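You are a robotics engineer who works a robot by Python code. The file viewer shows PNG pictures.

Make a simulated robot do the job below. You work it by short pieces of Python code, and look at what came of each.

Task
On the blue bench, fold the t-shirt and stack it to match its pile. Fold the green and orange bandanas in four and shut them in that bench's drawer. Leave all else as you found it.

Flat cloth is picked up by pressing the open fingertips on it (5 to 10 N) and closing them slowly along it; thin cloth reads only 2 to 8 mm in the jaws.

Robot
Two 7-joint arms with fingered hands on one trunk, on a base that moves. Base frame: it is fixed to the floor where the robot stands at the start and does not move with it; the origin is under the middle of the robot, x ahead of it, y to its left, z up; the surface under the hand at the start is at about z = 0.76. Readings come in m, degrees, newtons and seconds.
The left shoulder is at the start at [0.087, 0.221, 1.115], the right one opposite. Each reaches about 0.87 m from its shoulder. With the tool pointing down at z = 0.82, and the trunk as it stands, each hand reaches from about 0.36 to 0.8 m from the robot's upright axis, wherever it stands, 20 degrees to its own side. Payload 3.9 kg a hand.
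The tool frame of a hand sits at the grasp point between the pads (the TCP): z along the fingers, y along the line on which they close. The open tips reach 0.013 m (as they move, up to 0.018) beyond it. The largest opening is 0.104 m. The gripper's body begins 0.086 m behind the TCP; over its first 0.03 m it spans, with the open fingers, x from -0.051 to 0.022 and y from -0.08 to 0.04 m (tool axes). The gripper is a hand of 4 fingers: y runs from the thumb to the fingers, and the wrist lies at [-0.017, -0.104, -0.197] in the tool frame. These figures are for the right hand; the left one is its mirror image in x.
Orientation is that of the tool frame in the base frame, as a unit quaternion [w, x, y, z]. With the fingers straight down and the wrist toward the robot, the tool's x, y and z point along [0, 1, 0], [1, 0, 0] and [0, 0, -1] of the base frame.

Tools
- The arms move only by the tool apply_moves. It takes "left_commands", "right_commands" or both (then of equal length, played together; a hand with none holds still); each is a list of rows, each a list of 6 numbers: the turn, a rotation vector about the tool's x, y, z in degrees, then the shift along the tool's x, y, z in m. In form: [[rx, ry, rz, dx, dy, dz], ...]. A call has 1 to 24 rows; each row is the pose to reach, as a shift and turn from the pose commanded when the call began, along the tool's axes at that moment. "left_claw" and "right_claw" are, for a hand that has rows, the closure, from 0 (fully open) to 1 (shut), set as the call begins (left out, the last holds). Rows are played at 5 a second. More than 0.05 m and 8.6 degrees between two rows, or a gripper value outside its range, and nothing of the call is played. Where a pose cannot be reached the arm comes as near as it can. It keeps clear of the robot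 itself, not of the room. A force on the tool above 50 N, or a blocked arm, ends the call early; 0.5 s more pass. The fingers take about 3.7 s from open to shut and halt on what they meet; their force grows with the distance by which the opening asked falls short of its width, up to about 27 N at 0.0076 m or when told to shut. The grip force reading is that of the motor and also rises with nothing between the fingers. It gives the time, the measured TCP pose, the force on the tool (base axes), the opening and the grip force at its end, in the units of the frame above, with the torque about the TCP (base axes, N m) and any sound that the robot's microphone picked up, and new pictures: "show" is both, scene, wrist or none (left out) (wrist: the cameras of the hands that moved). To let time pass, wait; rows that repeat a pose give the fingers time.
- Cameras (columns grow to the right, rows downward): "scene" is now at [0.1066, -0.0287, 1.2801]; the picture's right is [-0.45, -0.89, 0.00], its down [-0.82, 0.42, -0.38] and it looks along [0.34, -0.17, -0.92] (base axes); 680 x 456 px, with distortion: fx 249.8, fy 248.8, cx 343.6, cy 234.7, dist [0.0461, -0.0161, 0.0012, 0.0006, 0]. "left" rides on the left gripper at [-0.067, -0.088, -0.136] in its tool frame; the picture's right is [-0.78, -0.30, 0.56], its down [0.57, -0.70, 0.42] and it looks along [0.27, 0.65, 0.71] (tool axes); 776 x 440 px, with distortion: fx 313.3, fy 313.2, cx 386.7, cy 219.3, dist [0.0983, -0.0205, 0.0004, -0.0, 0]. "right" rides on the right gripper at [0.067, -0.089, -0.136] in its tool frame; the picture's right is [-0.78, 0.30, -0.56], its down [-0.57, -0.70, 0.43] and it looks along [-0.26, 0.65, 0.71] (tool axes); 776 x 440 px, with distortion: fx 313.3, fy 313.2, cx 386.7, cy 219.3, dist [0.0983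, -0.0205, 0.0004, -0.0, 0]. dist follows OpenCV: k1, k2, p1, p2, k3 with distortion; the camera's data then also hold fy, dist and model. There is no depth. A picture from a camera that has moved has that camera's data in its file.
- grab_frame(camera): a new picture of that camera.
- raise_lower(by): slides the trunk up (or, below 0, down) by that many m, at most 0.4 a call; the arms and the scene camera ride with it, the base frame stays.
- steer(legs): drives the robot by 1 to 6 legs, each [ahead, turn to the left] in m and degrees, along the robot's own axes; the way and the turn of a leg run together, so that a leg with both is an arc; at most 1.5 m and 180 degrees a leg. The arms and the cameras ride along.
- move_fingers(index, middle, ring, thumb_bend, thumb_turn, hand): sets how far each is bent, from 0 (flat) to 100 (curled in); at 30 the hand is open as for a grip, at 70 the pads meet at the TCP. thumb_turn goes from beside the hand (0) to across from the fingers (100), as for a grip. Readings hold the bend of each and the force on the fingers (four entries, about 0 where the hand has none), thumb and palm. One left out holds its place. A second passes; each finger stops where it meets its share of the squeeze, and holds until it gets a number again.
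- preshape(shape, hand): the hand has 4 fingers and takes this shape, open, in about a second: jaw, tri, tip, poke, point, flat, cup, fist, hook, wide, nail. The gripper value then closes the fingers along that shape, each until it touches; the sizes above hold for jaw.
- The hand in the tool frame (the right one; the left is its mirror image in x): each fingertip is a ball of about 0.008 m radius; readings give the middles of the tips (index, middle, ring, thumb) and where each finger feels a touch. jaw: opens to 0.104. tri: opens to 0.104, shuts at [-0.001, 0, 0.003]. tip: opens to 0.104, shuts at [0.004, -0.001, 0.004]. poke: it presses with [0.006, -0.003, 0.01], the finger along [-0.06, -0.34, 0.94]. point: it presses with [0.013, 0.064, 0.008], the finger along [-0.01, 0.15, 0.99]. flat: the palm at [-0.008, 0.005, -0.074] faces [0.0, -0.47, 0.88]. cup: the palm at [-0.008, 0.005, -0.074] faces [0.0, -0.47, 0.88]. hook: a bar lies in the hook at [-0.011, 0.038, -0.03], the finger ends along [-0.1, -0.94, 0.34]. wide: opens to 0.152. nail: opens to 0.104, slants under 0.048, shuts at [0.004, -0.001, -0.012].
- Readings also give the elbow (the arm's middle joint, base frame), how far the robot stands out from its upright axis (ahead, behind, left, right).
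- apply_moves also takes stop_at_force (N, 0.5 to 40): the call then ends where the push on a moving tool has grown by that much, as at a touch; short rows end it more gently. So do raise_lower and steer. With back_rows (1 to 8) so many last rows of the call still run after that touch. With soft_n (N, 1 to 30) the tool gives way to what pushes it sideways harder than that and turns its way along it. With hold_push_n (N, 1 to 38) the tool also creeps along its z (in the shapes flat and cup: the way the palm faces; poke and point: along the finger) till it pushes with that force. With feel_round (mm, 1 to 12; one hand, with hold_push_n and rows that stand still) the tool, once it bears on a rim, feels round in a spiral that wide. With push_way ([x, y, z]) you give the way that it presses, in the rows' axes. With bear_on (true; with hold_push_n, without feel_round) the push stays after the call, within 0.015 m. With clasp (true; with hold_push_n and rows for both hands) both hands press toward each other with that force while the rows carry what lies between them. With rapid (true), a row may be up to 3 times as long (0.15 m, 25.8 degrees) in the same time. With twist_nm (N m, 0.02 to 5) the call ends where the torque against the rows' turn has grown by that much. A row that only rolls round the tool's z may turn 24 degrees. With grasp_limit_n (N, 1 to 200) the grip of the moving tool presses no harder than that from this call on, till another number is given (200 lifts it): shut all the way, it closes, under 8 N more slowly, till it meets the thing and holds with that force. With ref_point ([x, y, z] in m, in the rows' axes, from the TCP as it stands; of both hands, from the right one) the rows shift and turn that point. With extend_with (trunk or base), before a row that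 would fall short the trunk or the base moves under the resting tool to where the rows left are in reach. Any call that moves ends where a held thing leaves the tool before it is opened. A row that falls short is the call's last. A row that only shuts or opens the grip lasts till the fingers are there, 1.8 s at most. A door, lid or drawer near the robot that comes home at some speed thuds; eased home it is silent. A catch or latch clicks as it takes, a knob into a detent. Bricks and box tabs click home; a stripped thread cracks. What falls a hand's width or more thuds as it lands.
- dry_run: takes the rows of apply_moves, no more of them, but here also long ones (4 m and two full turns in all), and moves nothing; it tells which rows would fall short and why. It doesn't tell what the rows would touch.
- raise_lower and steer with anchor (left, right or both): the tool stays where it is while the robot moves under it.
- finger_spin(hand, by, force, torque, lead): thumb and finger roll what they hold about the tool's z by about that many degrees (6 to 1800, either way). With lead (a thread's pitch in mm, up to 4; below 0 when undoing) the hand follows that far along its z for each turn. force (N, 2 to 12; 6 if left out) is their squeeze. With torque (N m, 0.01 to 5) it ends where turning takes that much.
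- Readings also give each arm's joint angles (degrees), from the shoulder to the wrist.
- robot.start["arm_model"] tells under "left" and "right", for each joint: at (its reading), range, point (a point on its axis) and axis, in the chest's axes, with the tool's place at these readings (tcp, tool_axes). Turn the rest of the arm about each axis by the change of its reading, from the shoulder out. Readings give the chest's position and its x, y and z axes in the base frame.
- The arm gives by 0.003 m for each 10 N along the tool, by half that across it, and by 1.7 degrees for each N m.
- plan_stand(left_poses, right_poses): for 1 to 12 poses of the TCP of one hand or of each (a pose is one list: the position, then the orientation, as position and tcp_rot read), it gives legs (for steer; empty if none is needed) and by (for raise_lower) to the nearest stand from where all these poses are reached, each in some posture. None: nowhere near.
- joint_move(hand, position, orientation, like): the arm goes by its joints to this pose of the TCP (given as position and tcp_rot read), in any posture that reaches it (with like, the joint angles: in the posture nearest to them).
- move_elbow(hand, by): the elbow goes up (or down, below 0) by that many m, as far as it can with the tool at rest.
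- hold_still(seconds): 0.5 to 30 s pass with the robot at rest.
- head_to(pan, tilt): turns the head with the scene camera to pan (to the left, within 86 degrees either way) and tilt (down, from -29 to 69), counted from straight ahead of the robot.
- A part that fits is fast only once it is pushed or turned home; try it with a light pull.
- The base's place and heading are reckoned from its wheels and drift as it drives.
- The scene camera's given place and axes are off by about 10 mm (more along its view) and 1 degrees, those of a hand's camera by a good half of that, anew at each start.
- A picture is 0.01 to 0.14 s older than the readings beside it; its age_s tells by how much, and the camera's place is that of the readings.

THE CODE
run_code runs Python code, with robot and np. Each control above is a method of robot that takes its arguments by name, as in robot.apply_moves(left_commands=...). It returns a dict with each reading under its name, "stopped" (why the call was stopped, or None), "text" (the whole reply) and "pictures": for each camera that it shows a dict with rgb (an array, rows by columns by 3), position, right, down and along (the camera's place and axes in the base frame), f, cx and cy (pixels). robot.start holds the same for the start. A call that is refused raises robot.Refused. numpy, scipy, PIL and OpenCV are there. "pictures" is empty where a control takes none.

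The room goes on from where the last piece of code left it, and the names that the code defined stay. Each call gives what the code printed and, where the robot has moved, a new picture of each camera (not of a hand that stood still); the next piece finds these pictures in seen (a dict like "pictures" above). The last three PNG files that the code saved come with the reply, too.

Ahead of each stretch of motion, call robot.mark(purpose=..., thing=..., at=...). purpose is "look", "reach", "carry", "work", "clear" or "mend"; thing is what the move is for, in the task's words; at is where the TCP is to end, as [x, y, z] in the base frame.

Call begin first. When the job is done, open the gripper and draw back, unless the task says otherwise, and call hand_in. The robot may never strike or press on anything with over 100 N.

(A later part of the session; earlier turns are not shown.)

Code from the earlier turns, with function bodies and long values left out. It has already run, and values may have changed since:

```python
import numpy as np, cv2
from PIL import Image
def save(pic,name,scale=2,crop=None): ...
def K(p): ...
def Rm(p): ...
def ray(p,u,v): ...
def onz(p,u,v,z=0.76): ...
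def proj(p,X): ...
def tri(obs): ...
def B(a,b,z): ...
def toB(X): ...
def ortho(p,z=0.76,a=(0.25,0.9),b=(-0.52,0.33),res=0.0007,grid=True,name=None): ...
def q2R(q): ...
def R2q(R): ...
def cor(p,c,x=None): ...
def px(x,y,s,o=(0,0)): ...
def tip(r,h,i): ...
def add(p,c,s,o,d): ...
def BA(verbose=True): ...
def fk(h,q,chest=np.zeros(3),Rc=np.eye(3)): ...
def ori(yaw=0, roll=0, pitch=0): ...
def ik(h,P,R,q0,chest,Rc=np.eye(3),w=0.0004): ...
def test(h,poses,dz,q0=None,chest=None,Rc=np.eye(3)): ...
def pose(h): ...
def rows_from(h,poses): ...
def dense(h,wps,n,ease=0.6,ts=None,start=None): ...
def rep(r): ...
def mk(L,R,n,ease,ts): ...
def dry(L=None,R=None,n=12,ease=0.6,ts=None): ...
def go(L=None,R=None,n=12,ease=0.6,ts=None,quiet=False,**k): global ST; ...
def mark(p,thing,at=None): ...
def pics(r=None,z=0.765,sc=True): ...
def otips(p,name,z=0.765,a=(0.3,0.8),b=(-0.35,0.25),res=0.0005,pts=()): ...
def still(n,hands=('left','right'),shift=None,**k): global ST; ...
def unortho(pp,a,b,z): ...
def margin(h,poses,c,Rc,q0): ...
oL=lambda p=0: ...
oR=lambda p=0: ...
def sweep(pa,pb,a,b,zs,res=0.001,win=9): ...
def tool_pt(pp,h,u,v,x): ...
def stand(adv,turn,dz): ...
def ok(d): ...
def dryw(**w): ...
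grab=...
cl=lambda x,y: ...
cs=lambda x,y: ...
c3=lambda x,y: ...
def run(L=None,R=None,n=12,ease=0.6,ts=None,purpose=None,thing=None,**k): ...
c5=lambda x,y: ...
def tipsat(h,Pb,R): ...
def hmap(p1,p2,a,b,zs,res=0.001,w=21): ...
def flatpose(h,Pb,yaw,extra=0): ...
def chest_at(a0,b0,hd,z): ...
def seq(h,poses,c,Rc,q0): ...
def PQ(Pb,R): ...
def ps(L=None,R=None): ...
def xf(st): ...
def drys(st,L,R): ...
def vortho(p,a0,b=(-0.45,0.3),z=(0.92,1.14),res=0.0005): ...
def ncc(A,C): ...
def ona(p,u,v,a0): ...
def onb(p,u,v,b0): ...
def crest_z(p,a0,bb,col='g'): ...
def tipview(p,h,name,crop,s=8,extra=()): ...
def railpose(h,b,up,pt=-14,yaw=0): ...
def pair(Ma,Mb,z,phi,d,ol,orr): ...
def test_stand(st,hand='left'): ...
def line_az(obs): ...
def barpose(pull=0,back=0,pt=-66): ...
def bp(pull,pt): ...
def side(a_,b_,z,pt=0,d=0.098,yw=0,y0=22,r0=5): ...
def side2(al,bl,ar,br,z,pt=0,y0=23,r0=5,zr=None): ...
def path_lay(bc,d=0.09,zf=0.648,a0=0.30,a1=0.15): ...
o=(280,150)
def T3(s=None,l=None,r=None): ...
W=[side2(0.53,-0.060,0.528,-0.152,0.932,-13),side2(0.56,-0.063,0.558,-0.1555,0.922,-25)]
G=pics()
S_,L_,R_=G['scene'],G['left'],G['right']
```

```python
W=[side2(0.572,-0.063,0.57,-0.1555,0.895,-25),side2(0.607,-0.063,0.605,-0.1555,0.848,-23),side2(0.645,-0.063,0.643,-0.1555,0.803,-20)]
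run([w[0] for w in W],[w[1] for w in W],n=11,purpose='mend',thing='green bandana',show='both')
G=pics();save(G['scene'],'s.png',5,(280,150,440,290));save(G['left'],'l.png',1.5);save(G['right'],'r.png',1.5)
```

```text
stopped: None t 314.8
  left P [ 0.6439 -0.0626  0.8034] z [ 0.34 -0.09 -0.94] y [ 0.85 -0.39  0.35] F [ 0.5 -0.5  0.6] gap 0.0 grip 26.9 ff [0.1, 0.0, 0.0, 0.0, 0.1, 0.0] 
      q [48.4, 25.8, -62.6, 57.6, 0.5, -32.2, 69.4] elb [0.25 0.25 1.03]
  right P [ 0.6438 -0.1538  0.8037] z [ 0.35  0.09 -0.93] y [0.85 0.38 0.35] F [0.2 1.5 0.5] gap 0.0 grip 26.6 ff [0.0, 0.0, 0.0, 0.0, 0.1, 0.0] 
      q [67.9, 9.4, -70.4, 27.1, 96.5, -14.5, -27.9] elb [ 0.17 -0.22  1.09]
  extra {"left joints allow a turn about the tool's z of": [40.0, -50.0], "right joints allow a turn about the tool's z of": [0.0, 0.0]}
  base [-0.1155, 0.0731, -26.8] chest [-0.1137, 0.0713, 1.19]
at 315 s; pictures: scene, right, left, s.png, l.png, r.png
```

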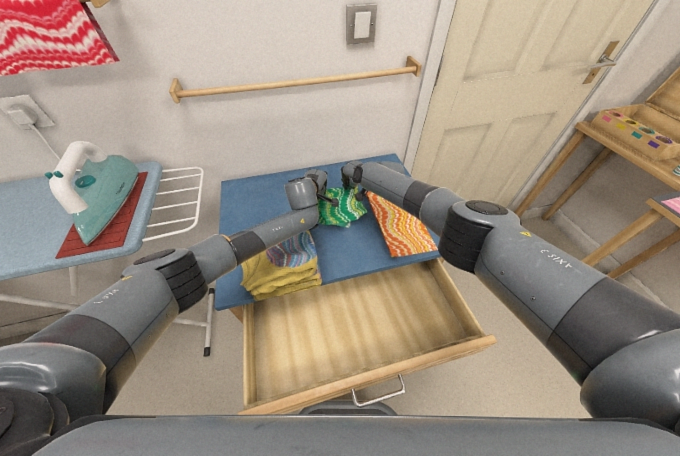

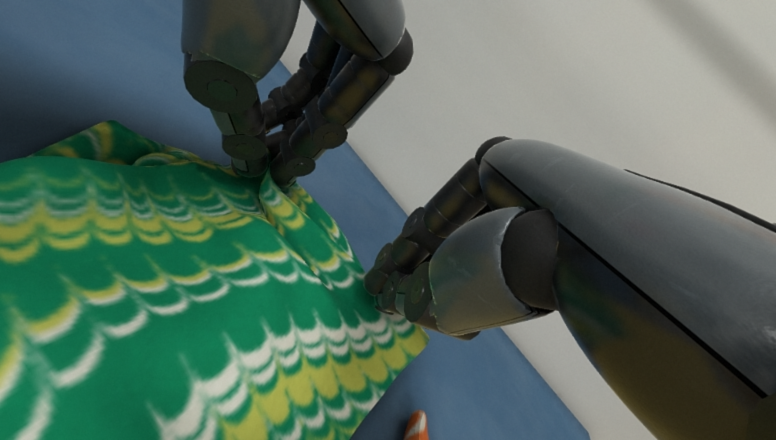

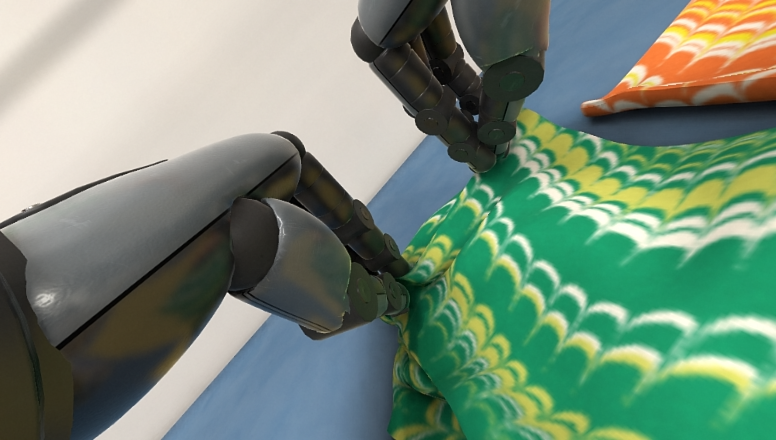

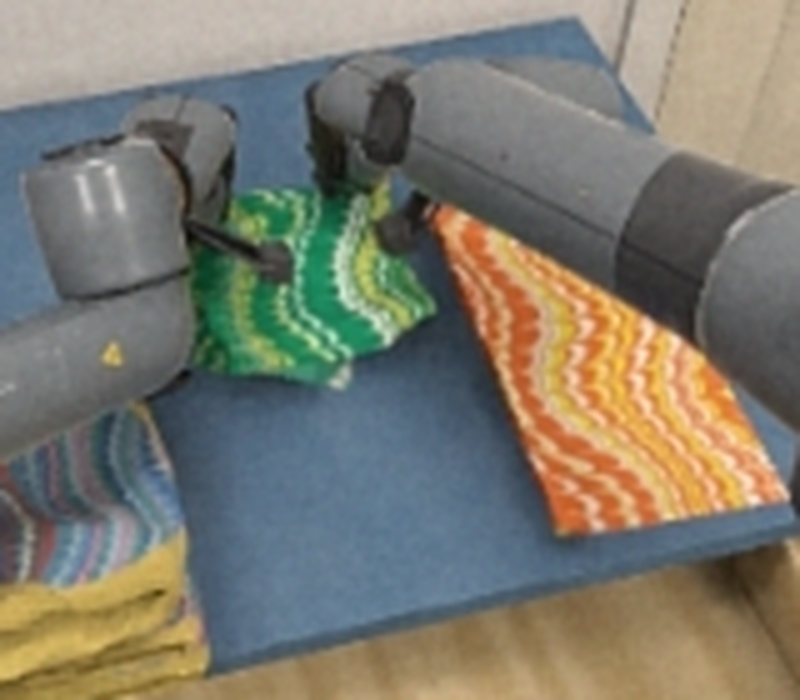

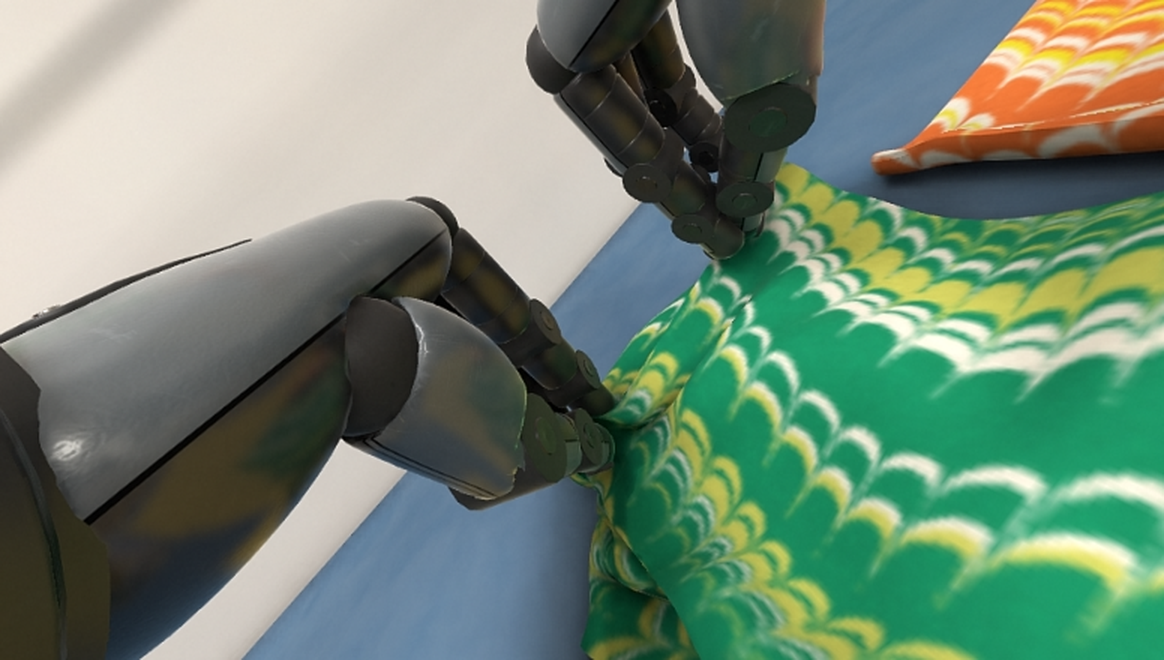

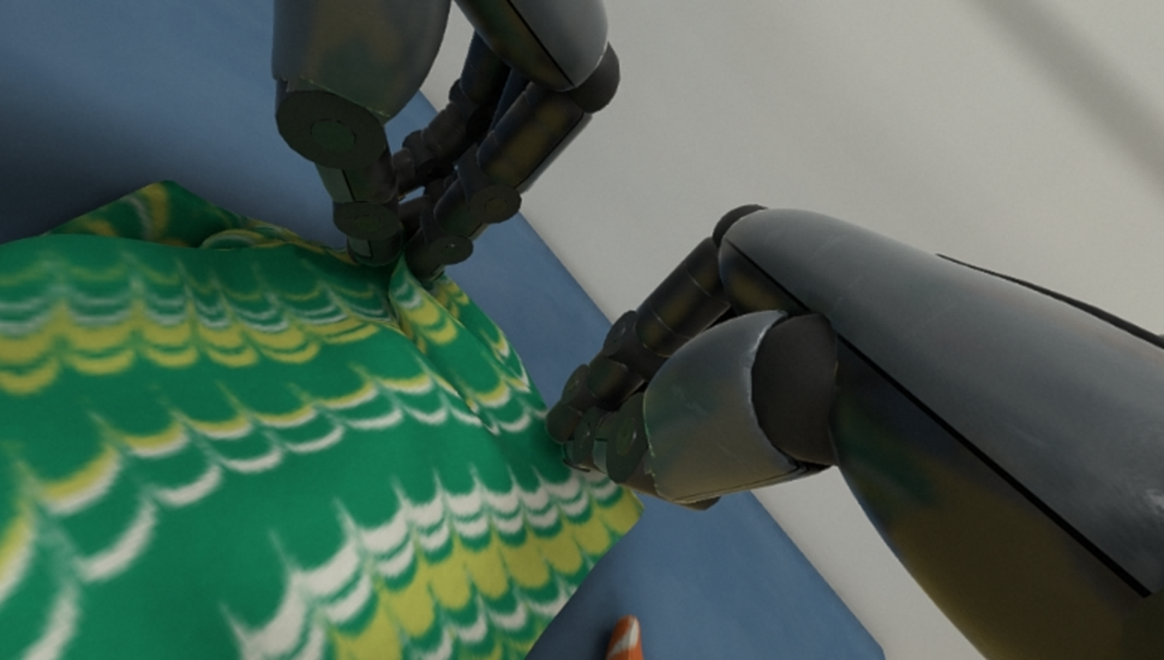

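```python
PL,RL=pose('left');PR,RR=pose('right')
Lw=[(PL,RL)]*3+dense('left',[(B(0.635,-0.06,0.84),ori(-23,-5,-16)),(B(0.55,-0.005,0.905),ori(-23,-5,0))],11)
Rw=[(PR,RR)]*3+dense('right',[(B(0.632,-0.157,0.838),ori(21,5,-16)),(B(0.56,-0.19,0.865),ori(15,5,0))],11)
if dryw(left=Lw,right=Rw):
    mark('mend','green bandana',Rw[-1][0])
    ST=robot.apply_moves(left_commands=rows_from('left',Lw),right_commands=rows_from('right',Rw),left_claw=0.67,right_claw=0.67,show='both');rep(ST)
    G=pics();save(G['scene'],'s.png',5,(280,150,440,290));save(G['left'],'l.png',1.5);save(G['right'],'r.png',1.5)
```

```text
every row is in reach
stopped: None t 318.9
  left P [ 0.55   -0.0056  0.9054] z [-0.   -0.09 -1.  ] y [ 0.92 -0.39  0.03] F [ 0.3  0.1 -0.4] gap 0.0342 grip 0.0 ff [0.1, 0.1, 0.0, 0.0, 0.0, 0.0] 
      q [49.3, 50.4, -56.5, 98.8, 40.7, -59.0, 55.1] elb [0.26 0.35 1.09]
  right P [ 0.5599 -0.1911  0.8651] z [-0.01  0.09 -1.  ] y [0.96 0.26 0.02] F [0.3 0.3 0.2] gap 0.0353 grip 0.1 ff [0.0, 0.1, 0.1, 0.0, 0.0, 0.0] 
      q [76.5, 38.3, -89.1, 70.7, 78.7, -31.9, 26.9] elb [ 0.14 -0.35  1.17]
  extra {"left joints allow a turn about the tool's z of": [100.0, -120.0], "right joints allow a turn about the tool's z of": [90.0, 0.0]}
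  base [-0.1156, 0.0731, -26.8] chest [-0.114, 0.0709, 1.1906]
at 319 s; pictures: scene, right, left, s.png, l.png, r.png
```

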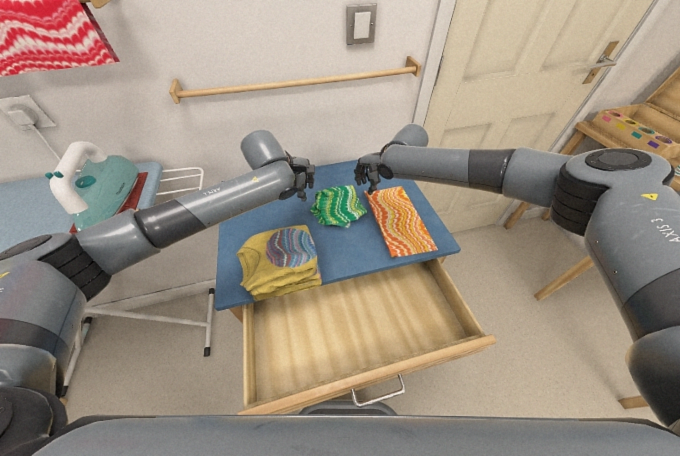

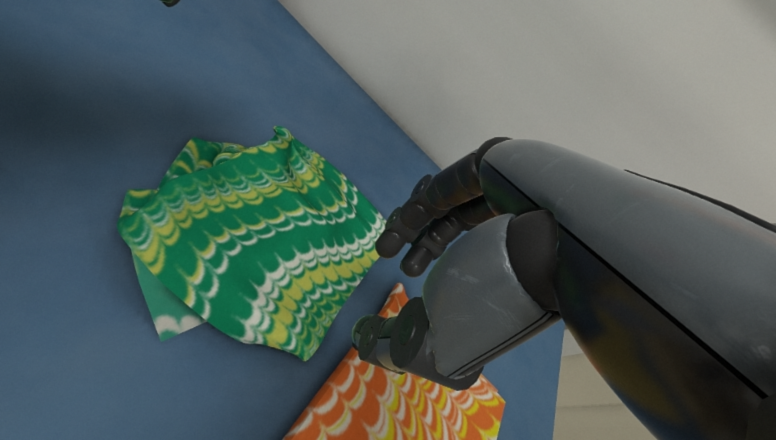

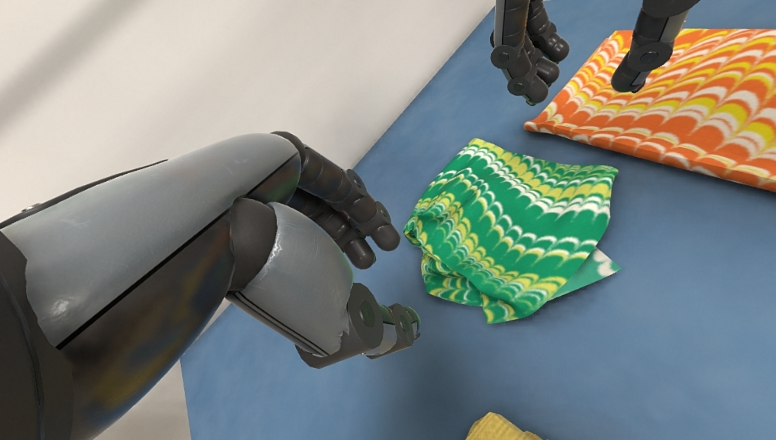

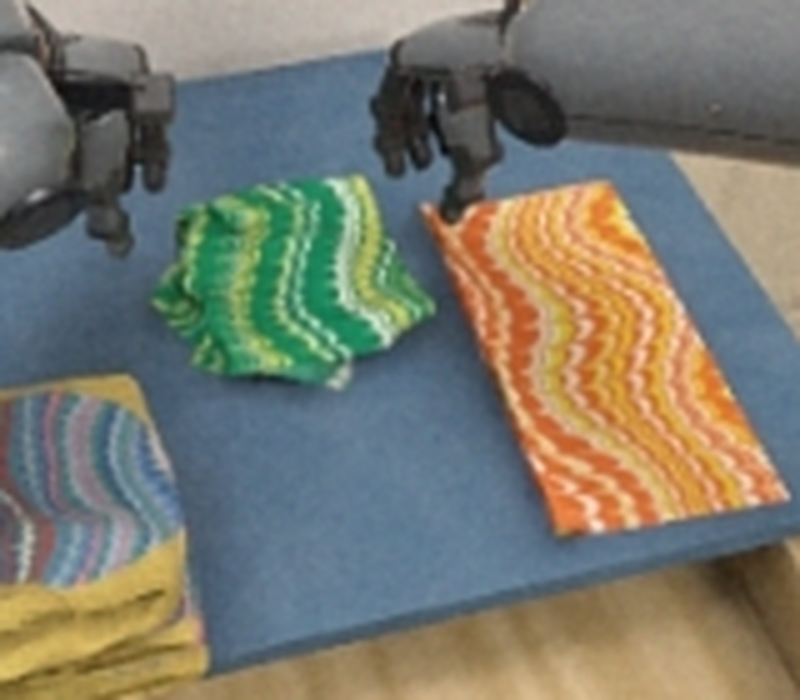

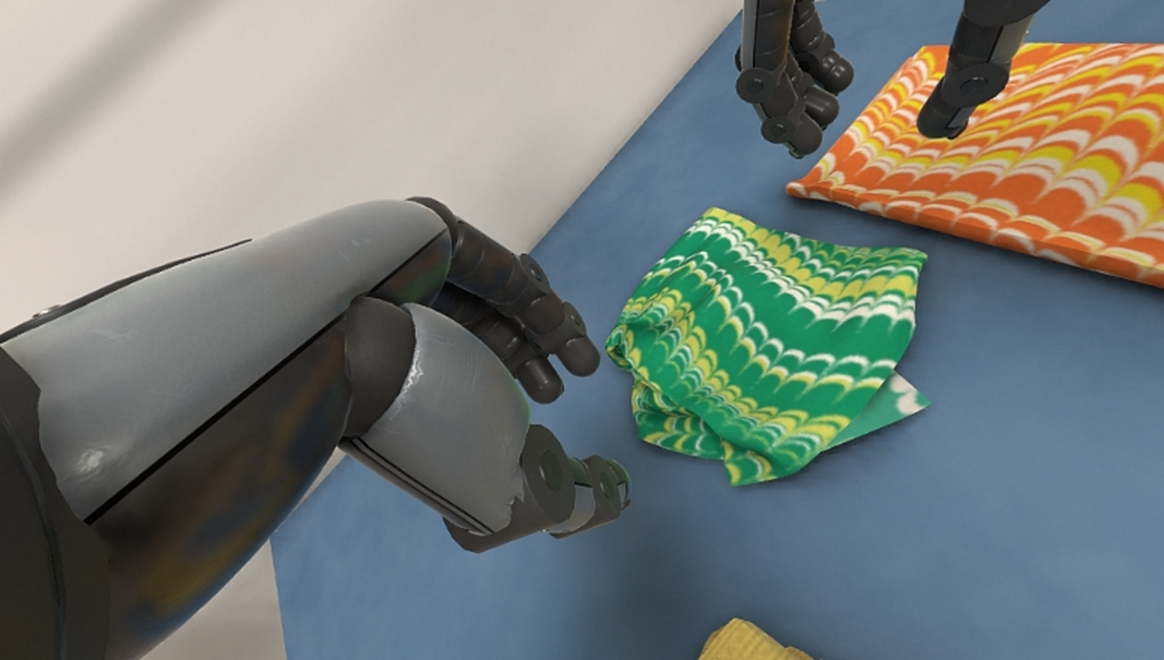

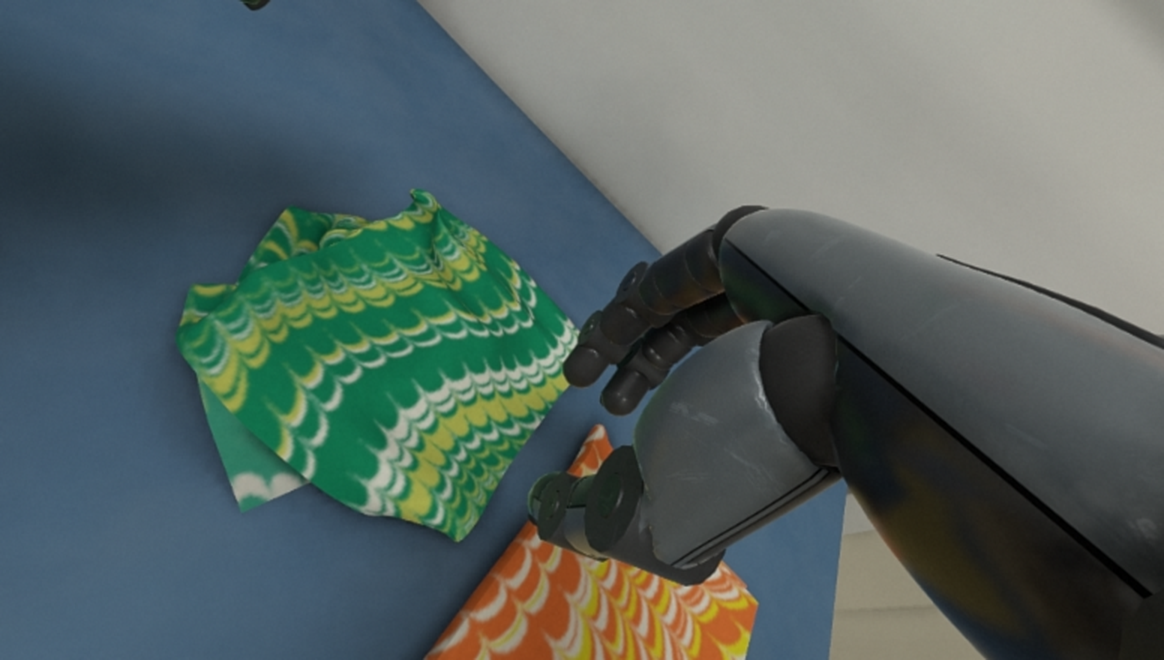

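```python
S_,L_,R_=G['scene'],G['left'],G['right']
print('inner corner',T3((343,390),(932,403),(241,511)))
print('outer corner',T3((437,313),(927,253),(459,543)))
print('fold corner',T3((192,360),(731,487),(189,285)))
print('spine right',T3((358,175),(711,207),None))
print('far bit',T3((150,303),(640,438),(288,207)))
print('outer hem mid',T3(None,(897,368),(311,483)))
a_=ortho(L_,0.77,(0.42,0.72),(-0.26,0.04),0.0004);b_=ortho(R_,0.77,(0.42,0.72),(-0.26,0.04),0.0004)
Image.fromarray(np.hstack([a_,b_])).save('o1.png')
save(L_,'l.png',4.5,(390,125,640,335));save(R_,'r.png',4,(105,115,405,375))
```

```text
inner corner (array([ 0.49 , -0.121,  0.771]), array([0.0009, 0.0018, 0.001 ]))
outer corner (array([ 0.531, -0.195,  0.78 ]), array([0.0028, 0.003 , 0.0031]))
fold corner (array([ 0.535, -0.03 ,  0.776]), array([0.0026, 0.0036, 0.0022]))
spine right (array([ 0.679, -0.186,  0.779]), array([0.0006, 0.0006]))
far bit (array([ 0.593, -0.014,  0.779]), array([0.0023, 0.004 , 0.0022]))
outer hem mid (array([ 0.51 , -0.13 ,  0.776]), array([0.0009, 0.0009]))
at 319 s; pictures: o1.png, l.png, r.png
```

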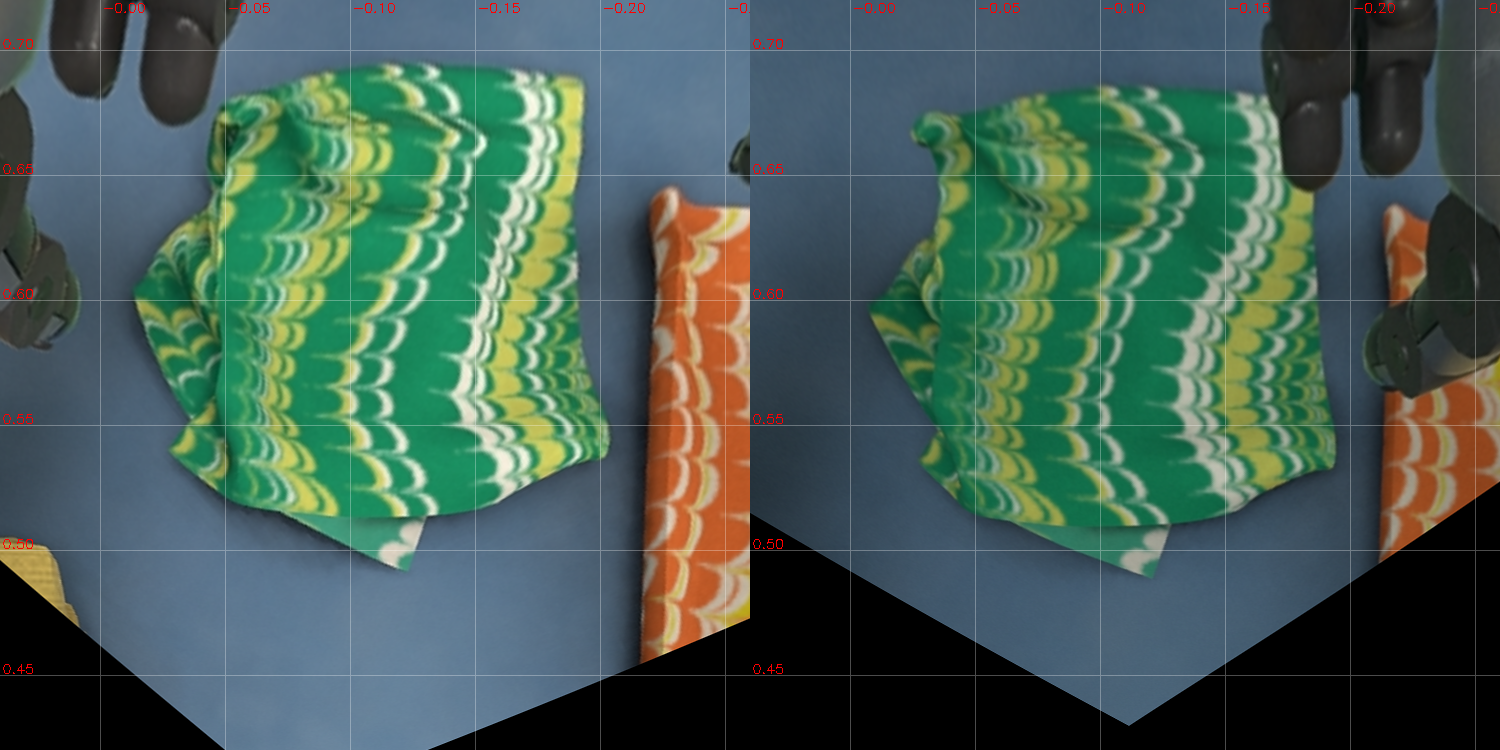

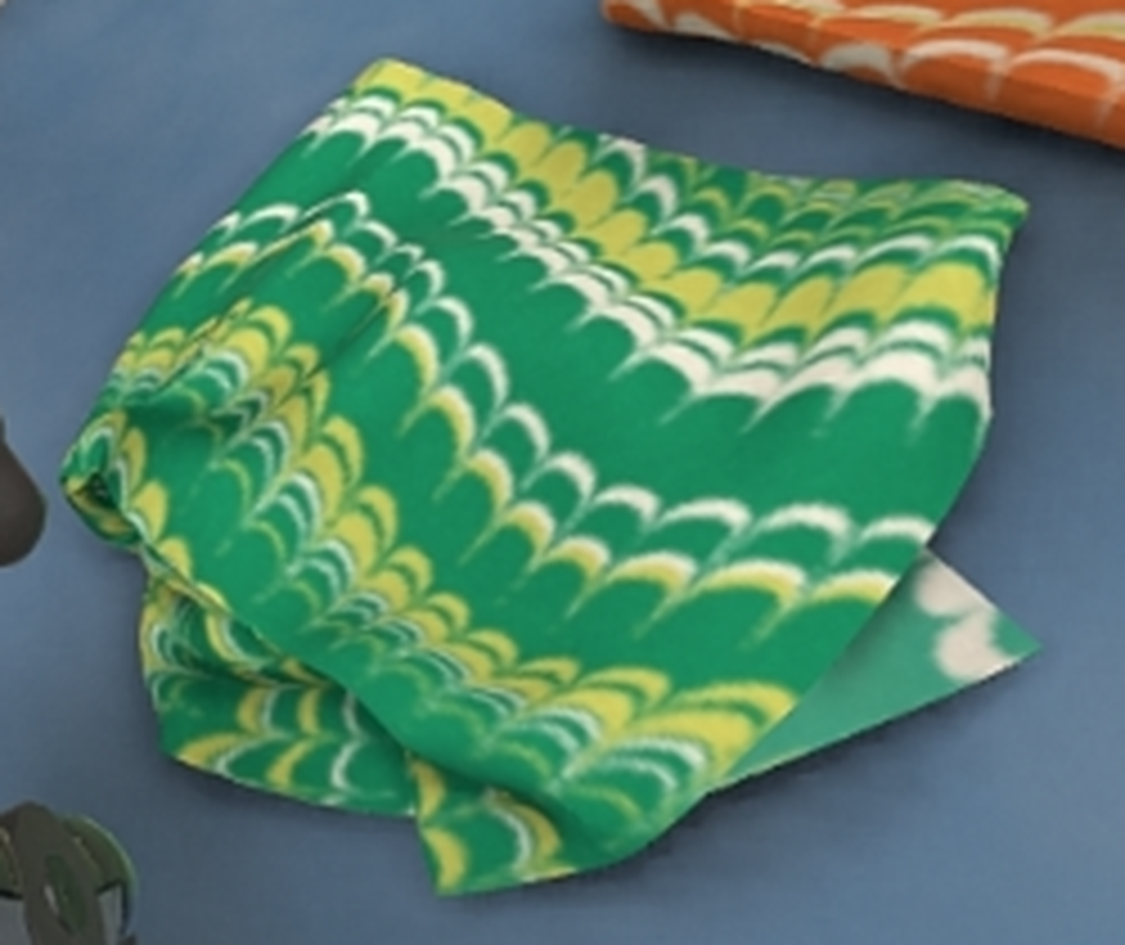

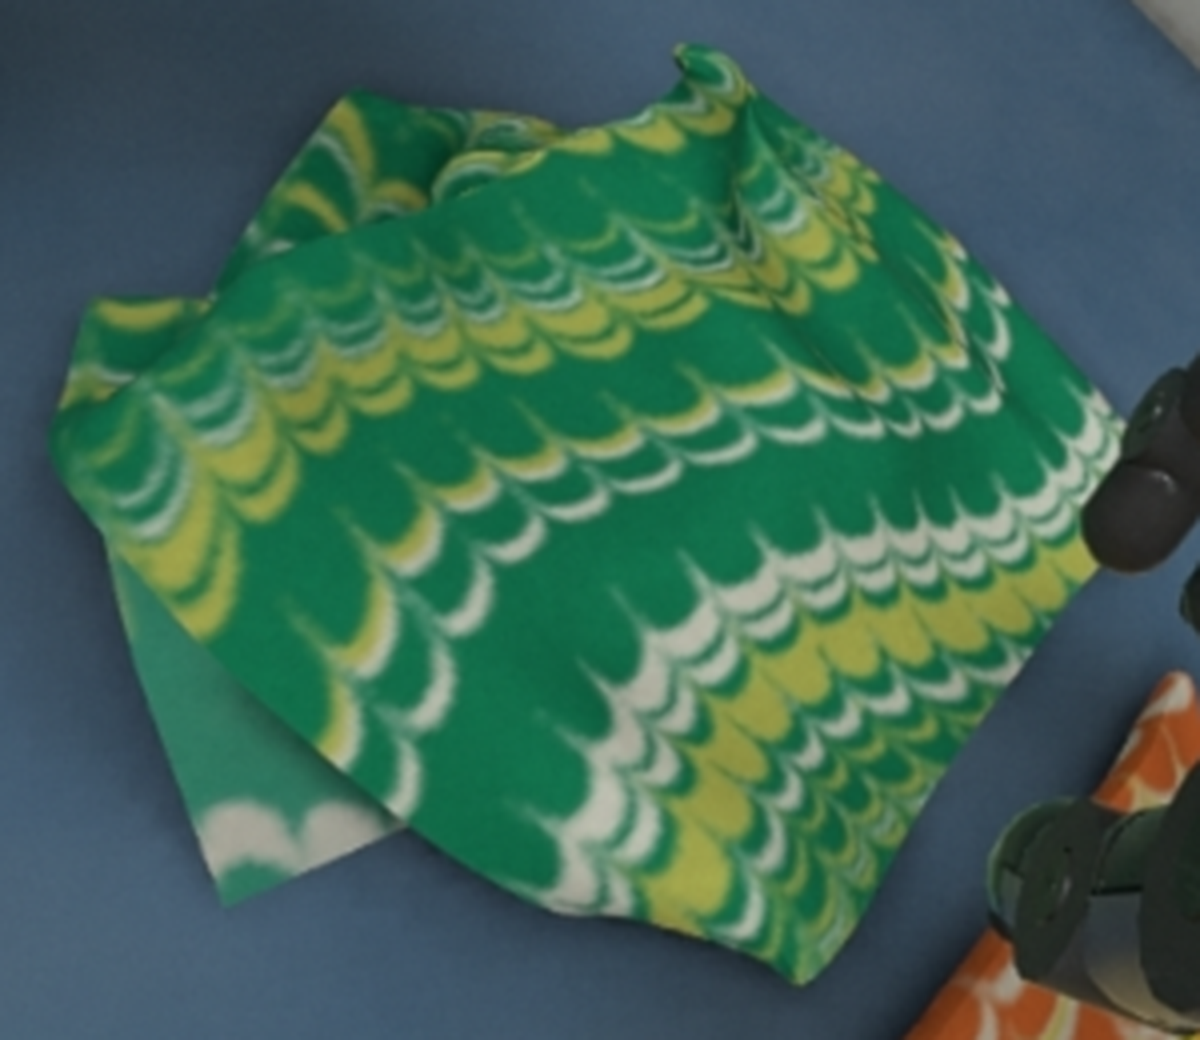

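```python
run(None,[(B(0.561,-0.166,0.82),ori(22,5,0)),(B(0.561,-0.163,0.792),ori(23,5,0))],n=6,purpose='mend',thing='green bandana',show='both')
G=grab('scene','left','right')
otips(G['right'],'o1.png',z=0.775,a=(0.45,0.68),b=(-0.26,-0.03),res=0.0003)
save(G['left'],'l.png',1.5);save(G['right'],'r.png',1.5)
print([toB(tip(ST,'right',i)).round(3) for i in range(4)])
```

```text
stopped: None t 320.6
  left P [ 0.5504 -0.0054  0.9049] z [-0.01 -0.09 -1.  ] y [ 0.92 -0.39  0.03] F [ 0.4  0.1 -0.2] gap 0.0342 grip 0.2 ff [0.0, 0.0, 0.0, 0.0, 0.1, 0.1] 
      q [49.4, 50.3, -56.5, 98.6, 40.7, -59.0, 55.1] elb [0.26 0.35 1.09]
  right P [ 0.561  -0.1632  0.7921] z [ 0.01  0.08 -1.  ] y [0.92 0.39 0.04] F [ 0.4 -0.   0. ] gap 0.0353 grip 0.1 ff [0.1, 0.0, 0.1, 0.0, 0.0, 0.1] 
      q [70.3, 27.9, -87.2, 58.0, 84.5, -27.2, 9.5] elb [ 0.15 -0.31  1.12]
  extra {"right joints allow a turn about the tool's z of": [0.0, 0.0]}
  base [-0.1155, 0.0731, -26.8] chest [-0.114, 0.0711, 1.1906]
[array([ 0.581, -0.145,  0.79 ]), array([ 0.589, -0.163,  0.788]), array([ 0.597, -0.183,  0.791]), array([ 0.537, -0.172,  0.789])]
at 321 s; pictures: scene, right, o1.png, l.png, r.png
```

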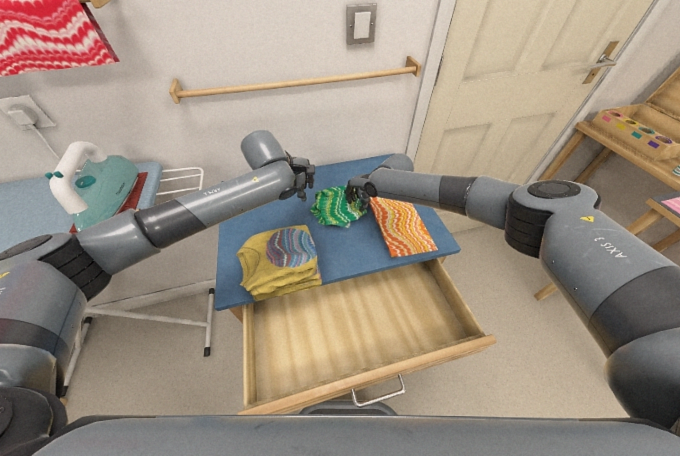

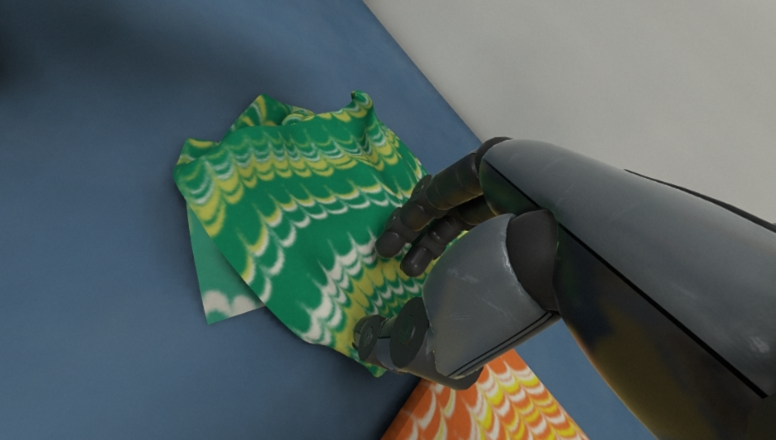

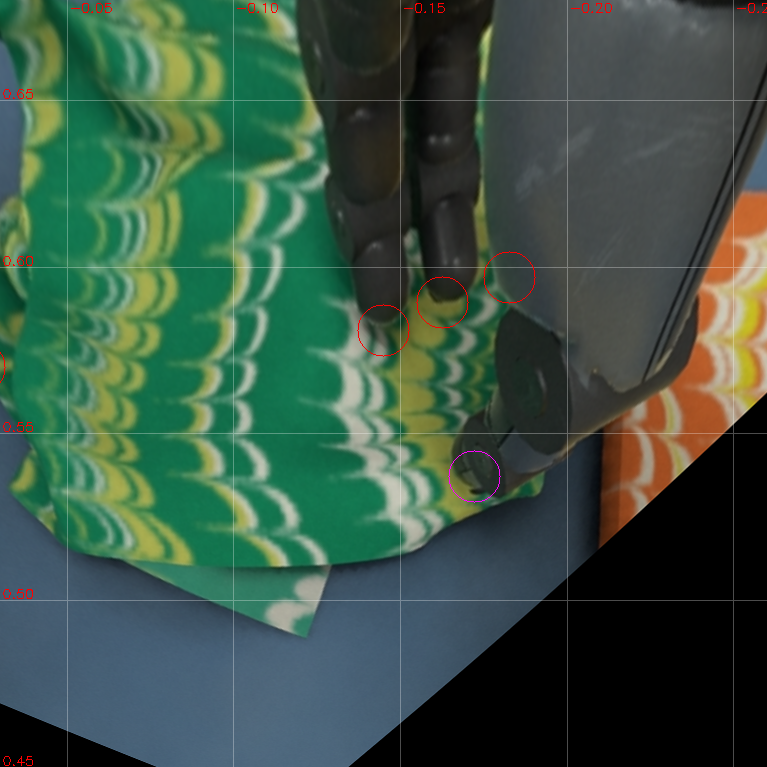

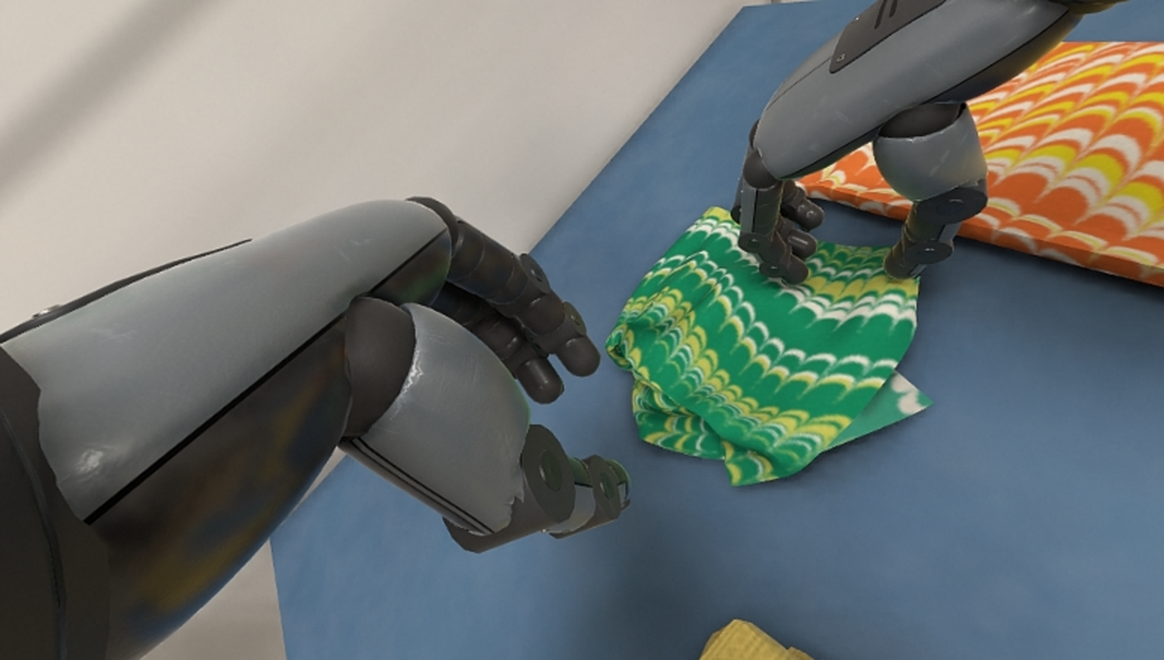

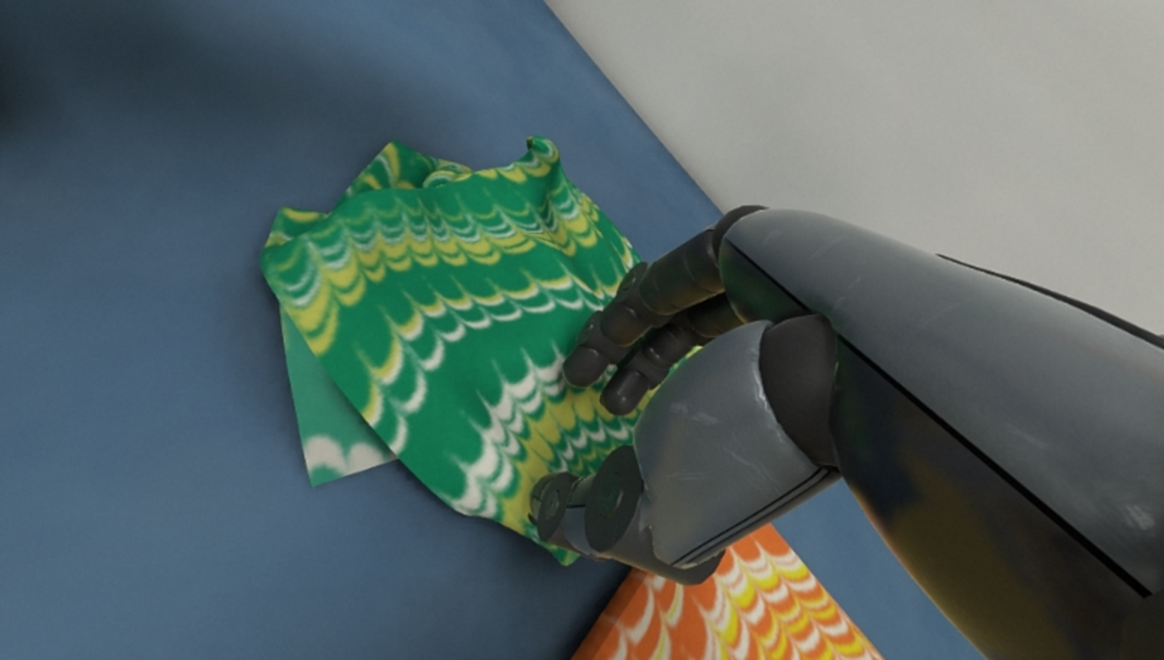

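```python
g=robot.grab_frame(camera='right')
print('t',g.get('t'),toB(g['right_position']).round(4) if 'right_position' in g else list(g.keys()))
assert 'right_position' not in g or np.linalg.norm(np.array(g['right_position'])-pose('right')[0])<0.002
mark('mend','green bandana',B(0.561,-0.163,0.777))
still(6,hands=('right',),shift={'right':B(0,0,-0.011)},_m=2,hold_push_n=5.5)
still(8,hands=('right',),hold_push_n=5.5,right_claw=1)
run(None,[(B(0.558,-0.163,0.812),ori(23,5,0))],n=5,purpose='mend',thing='green bandana',show='both')
G=grab('scene','left','right')
save(G['left'],'l.png',3,(390,60,700,340));save(G['right'],'r.png',2.5,(120,60,520,420))
```

```text
t None ['stopped', 'text', 'taken', 'pictures']
stopped: None t 322.0
  left P [ 0.5498 -0.0052  0.9055] z [-0.   -0.09 -1.  ] y [ 0.92 -0.39  0.03] F [ 0.4 -0.  -0.3] gap 0.0342 grip 0.1 ff [0.0, 0.0, 0.1, 0.0, 0.0, 0.0] 
      q [49.3, 50.3, -56.5, 98.6, 40.7, -58.9, 55.1] elb [0.26 0.35 1.09]
  right P [ 0.561  -0.1627  0.7724] z [ 0.01  0.08 -1.  ] y [0.92 0.38 0.04] F [ 0.2 -0.5  5.5] gap 0.0356 grip 0.1 ff [0.0, 0.0, 0.0, 0.0, 0.0, 0.0] 
      q [68.5, 24.7, -86.4, 53.1, 85.8, -26.3, 5.9] elb [ 0.15 -0.3   1.11]
  extra {'left_mean force': [0.36, 0.0, -0.25], 'right_mean force': [0.25, -0.06, 1.73], "right joints allow a turn about the tool's z of": [0.0, 0.0]}
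  base [-0.1156, 0.0731, -26.8] chest [-0.1147, 0.0714, 1.1906]
stopped: None t 326.1
  left P [ 0.55   -0.0051  0.9052] z [-0.   -0.09 -1.  ] y [ 0.92 -0.39  0.03] F [ 0.4  0.3 -0.3] gap 0.0342 grip 0.0 ff [0.1, 0.0, 0.0, 0.0, 0.0, 0.0] 
      q [49.3, 50.3, -56.5, 98.6, 40.7, -59.0, 55.1] elb [0.26 0.35 1.09]
  right P [ 0.5623 -0.1615  0.7714] z [ 0.01  0.09 -1.  ] y [0.92 0.39 0.04] F [1.  0.1 5. ] gap 0.0 grip 26.5 ff [0.1, 0.0, 0.0, 0.0, 0.0, 0.1] 
      q [68.4, 24.4, -86.2, 52.7, 85.8, -26.2, 5.6] elb [ 0.15 -0.3   1.1 ]
  extra {'left_mean force': [0.29, 0.04, -0.31], 'right_mean force': [0.89, -0.03, 4.64], "right joints allow a turn about the tool's z of": [0.0, 0.0]}
  base [-0.1155, 0.0731, -26.8] chest [-0.1143, 0.0714, 1.1905]
stopped: None t 327.6
  left P [ 0.5504 -0.0056  0.905 ] z [-0.01 -0.09 -1.  ] y [ 0.92 -0.39  0.03] F [ 0.3 -0.1 -0.3] gap 0.0342 grip 0.1 ff [0.1, 0.0, 0.0, 0.0, 0.0, 0.0] 
      q [49.4, 50.3, -56.5, 98.6, 40.7, -59.0, 55.1] elb [0.26 0.35 1.09]
  right P [ 0.5568 -0.1639  0.8082] z [-0.01  0.09 -1.  ] y [0.92 0.39 0.03] F [0.5 0.1 0. ] gap 0.0 grip 3.8 ff [0.0, 0.0, 0.0, 0.0, 0.0, 0.0] 
      q [70.8, 30.4, -85.7, 61.6, 83.8, -29.6, 10.3] elb [ 0.15 -0.32  1.13]
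  extra {"right joints allow a turn about the tool's z of": [0.0, 0.0]}
  base [-0.1156, 0.0731, -26.8] chest [-0.1139, 0.0709, 1.1905]
at 328 s; pictures: scene, right, l.png, r.png
```

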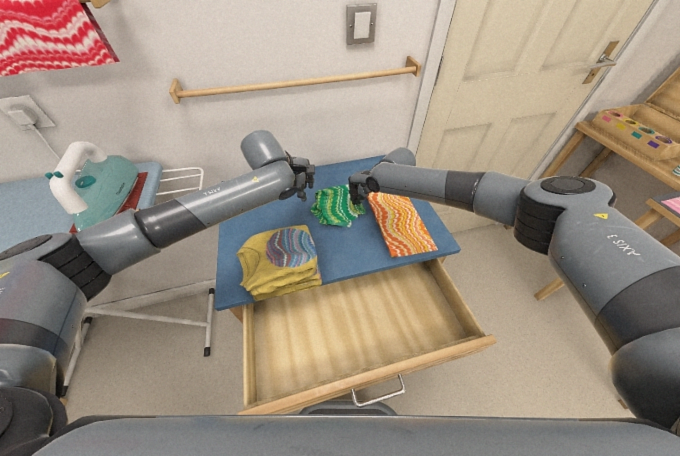

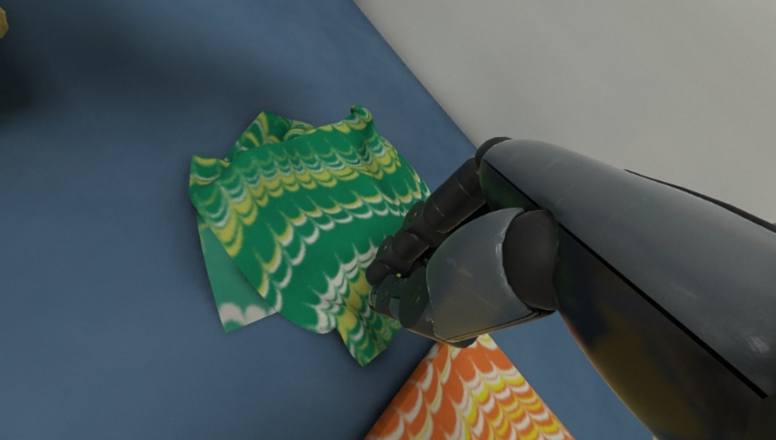

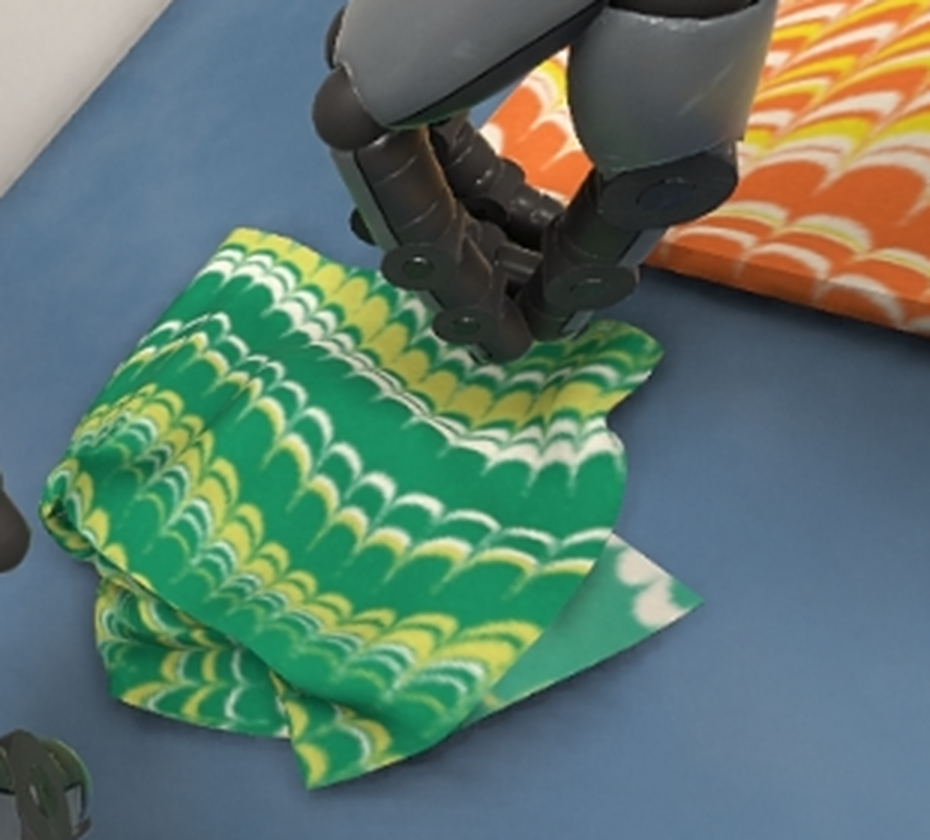

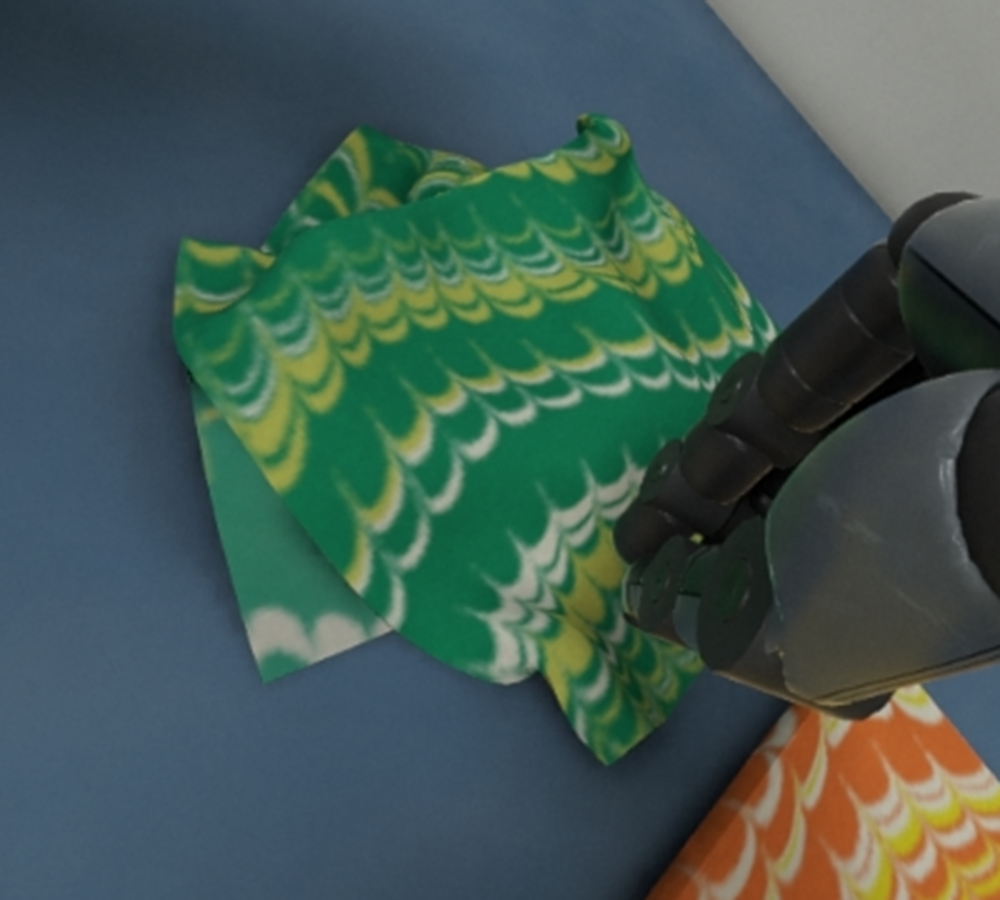

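```python
S_,L_,R_=G['scene'],G['left'],G['right']
def TT(*obs):
    X,e=tri(list(obs));return toB(X).round(3),np.round(e,4)
print('outer corner',TT((L_,*px(663,355,3,(390,60))),(R_,*px(610,766,2.5,(120,60)))))
print('hem valley',TT((L_,*px(607,420,3,(390,60))),(R_,*px(540,672,2.5,(120,60)))))
print('hem hump',TT((L_,*px(625,460,3,(390,60))),(R_,*px(500,685,2.5,(120,60)))))
print('inner corner',TT((L_,*px(705,602,3,(390,60))),(R_,*px(264,683,2.5,(120,60)))))
a_=ortho(L_,0.772,(0.45,0.70),(-0.25,-0.01),0.00033);b_=ortho(R_,0.772,(0.45,0.70),(-0.25,-0.01),0.00033)
Image.fromarray(np.hstack([a_,b_])).save('o1.png')
save(S_,'s.png',10,(300,170,390,240))
print(ST['text'])
```

```text
outer corner (array([ 0.535, -0.188,  0.775]), array([0.0012, 0.0012]))
hem valley (array([ 0.534, -0.162,  0.778]), array([0.0013, 0.0013]))
hem hump (array([ 0.529, -0.159,  0.767]), array([0.0002, 0.0002]))
inner corner (array([ 0.492, -0.128,  0.773]), array([0.0007, 0.0007]))
t: 327.6
left_position: [0.5376, -0.118, 0.905]
left_tcp_rot: [0.033, 0.885, 0.464, -0.031]
left_wrist_force: [0.3, -0.2, -0.3]
left_wrist_torque: [0.01, 0.02, 0.0]
left_finger_gap: 0.0342
left_gripper_force: 0.1
left_shape: jaw
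left_bend: [57.0, 57.0, 57.0, 57.0, 100.0]
left_finger forces: [0.1, 0.0, 0.0, 0.0, 0.0, 0.0]
left_fingertips: [[-0.009, 0.0249, 0.0044], [0.0111, 0.0254, 0.0034], [0.0317, 0.0247, 0.0005], [-0.0001, -0.0257, 0.0032]]
left_joint angles: [49.4, 50.3, -56.5, 98.6, 40.7, -59.0, 55.1]
left_elbow: [0.325, 0.2939, 1.0909]
right_position: [0.5115, -0.2743, 0.8082]
right_tcp_rot: [-0.024, 0.632, 0.773, 0.036]
right_wrist_force: [0.5, 0.0, 0.0]
right_wrist_torque: [-0.02, 0.06, 0.01]
right_finger_gap: 0.0
right_gripper_force: 3.8
right_shape: jaw
right_bend: [69.0, 71.0, 71.0, 70.0, 100.0]
right_finger forces: [0.0, 0.0, 0.0, 0.0, 0.0, 0.0]
right_fingertips: [[0.007, 0.0056, 0.0052], [-0.011, 0.0023, 0.004], [-0.0299, 0.0038, 0.0012], [0.0009, -0.0037, 0.0027]]
right_joint angles: [70.8, 30.4, -85.7, 61.6, 83.8, -29.6, 10.3]
right_elbow: [0.0811, -0.3441, 1.126]
right joints allow a turn about the tool's z of: [0.0, 0.0]
trunk travel left (down, up): [-0.642, 0.298]
robot x, y, heading: [-0.1156, 0.0731, -26.8]
stands out: [0.78, 0.24, 0.47, 0.36]
chest position: [-0.1139, 0.0709, 1.1905]
chest axes: [[0.8916, -0.4529, -0.0003], [0.4529, 0.8916, 0.0], [0.0003, -0.0001, 1.0]]
head pan, tilt: [-0.1, 52.0]
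at 328 s; pictures: o1.png, s.png
```

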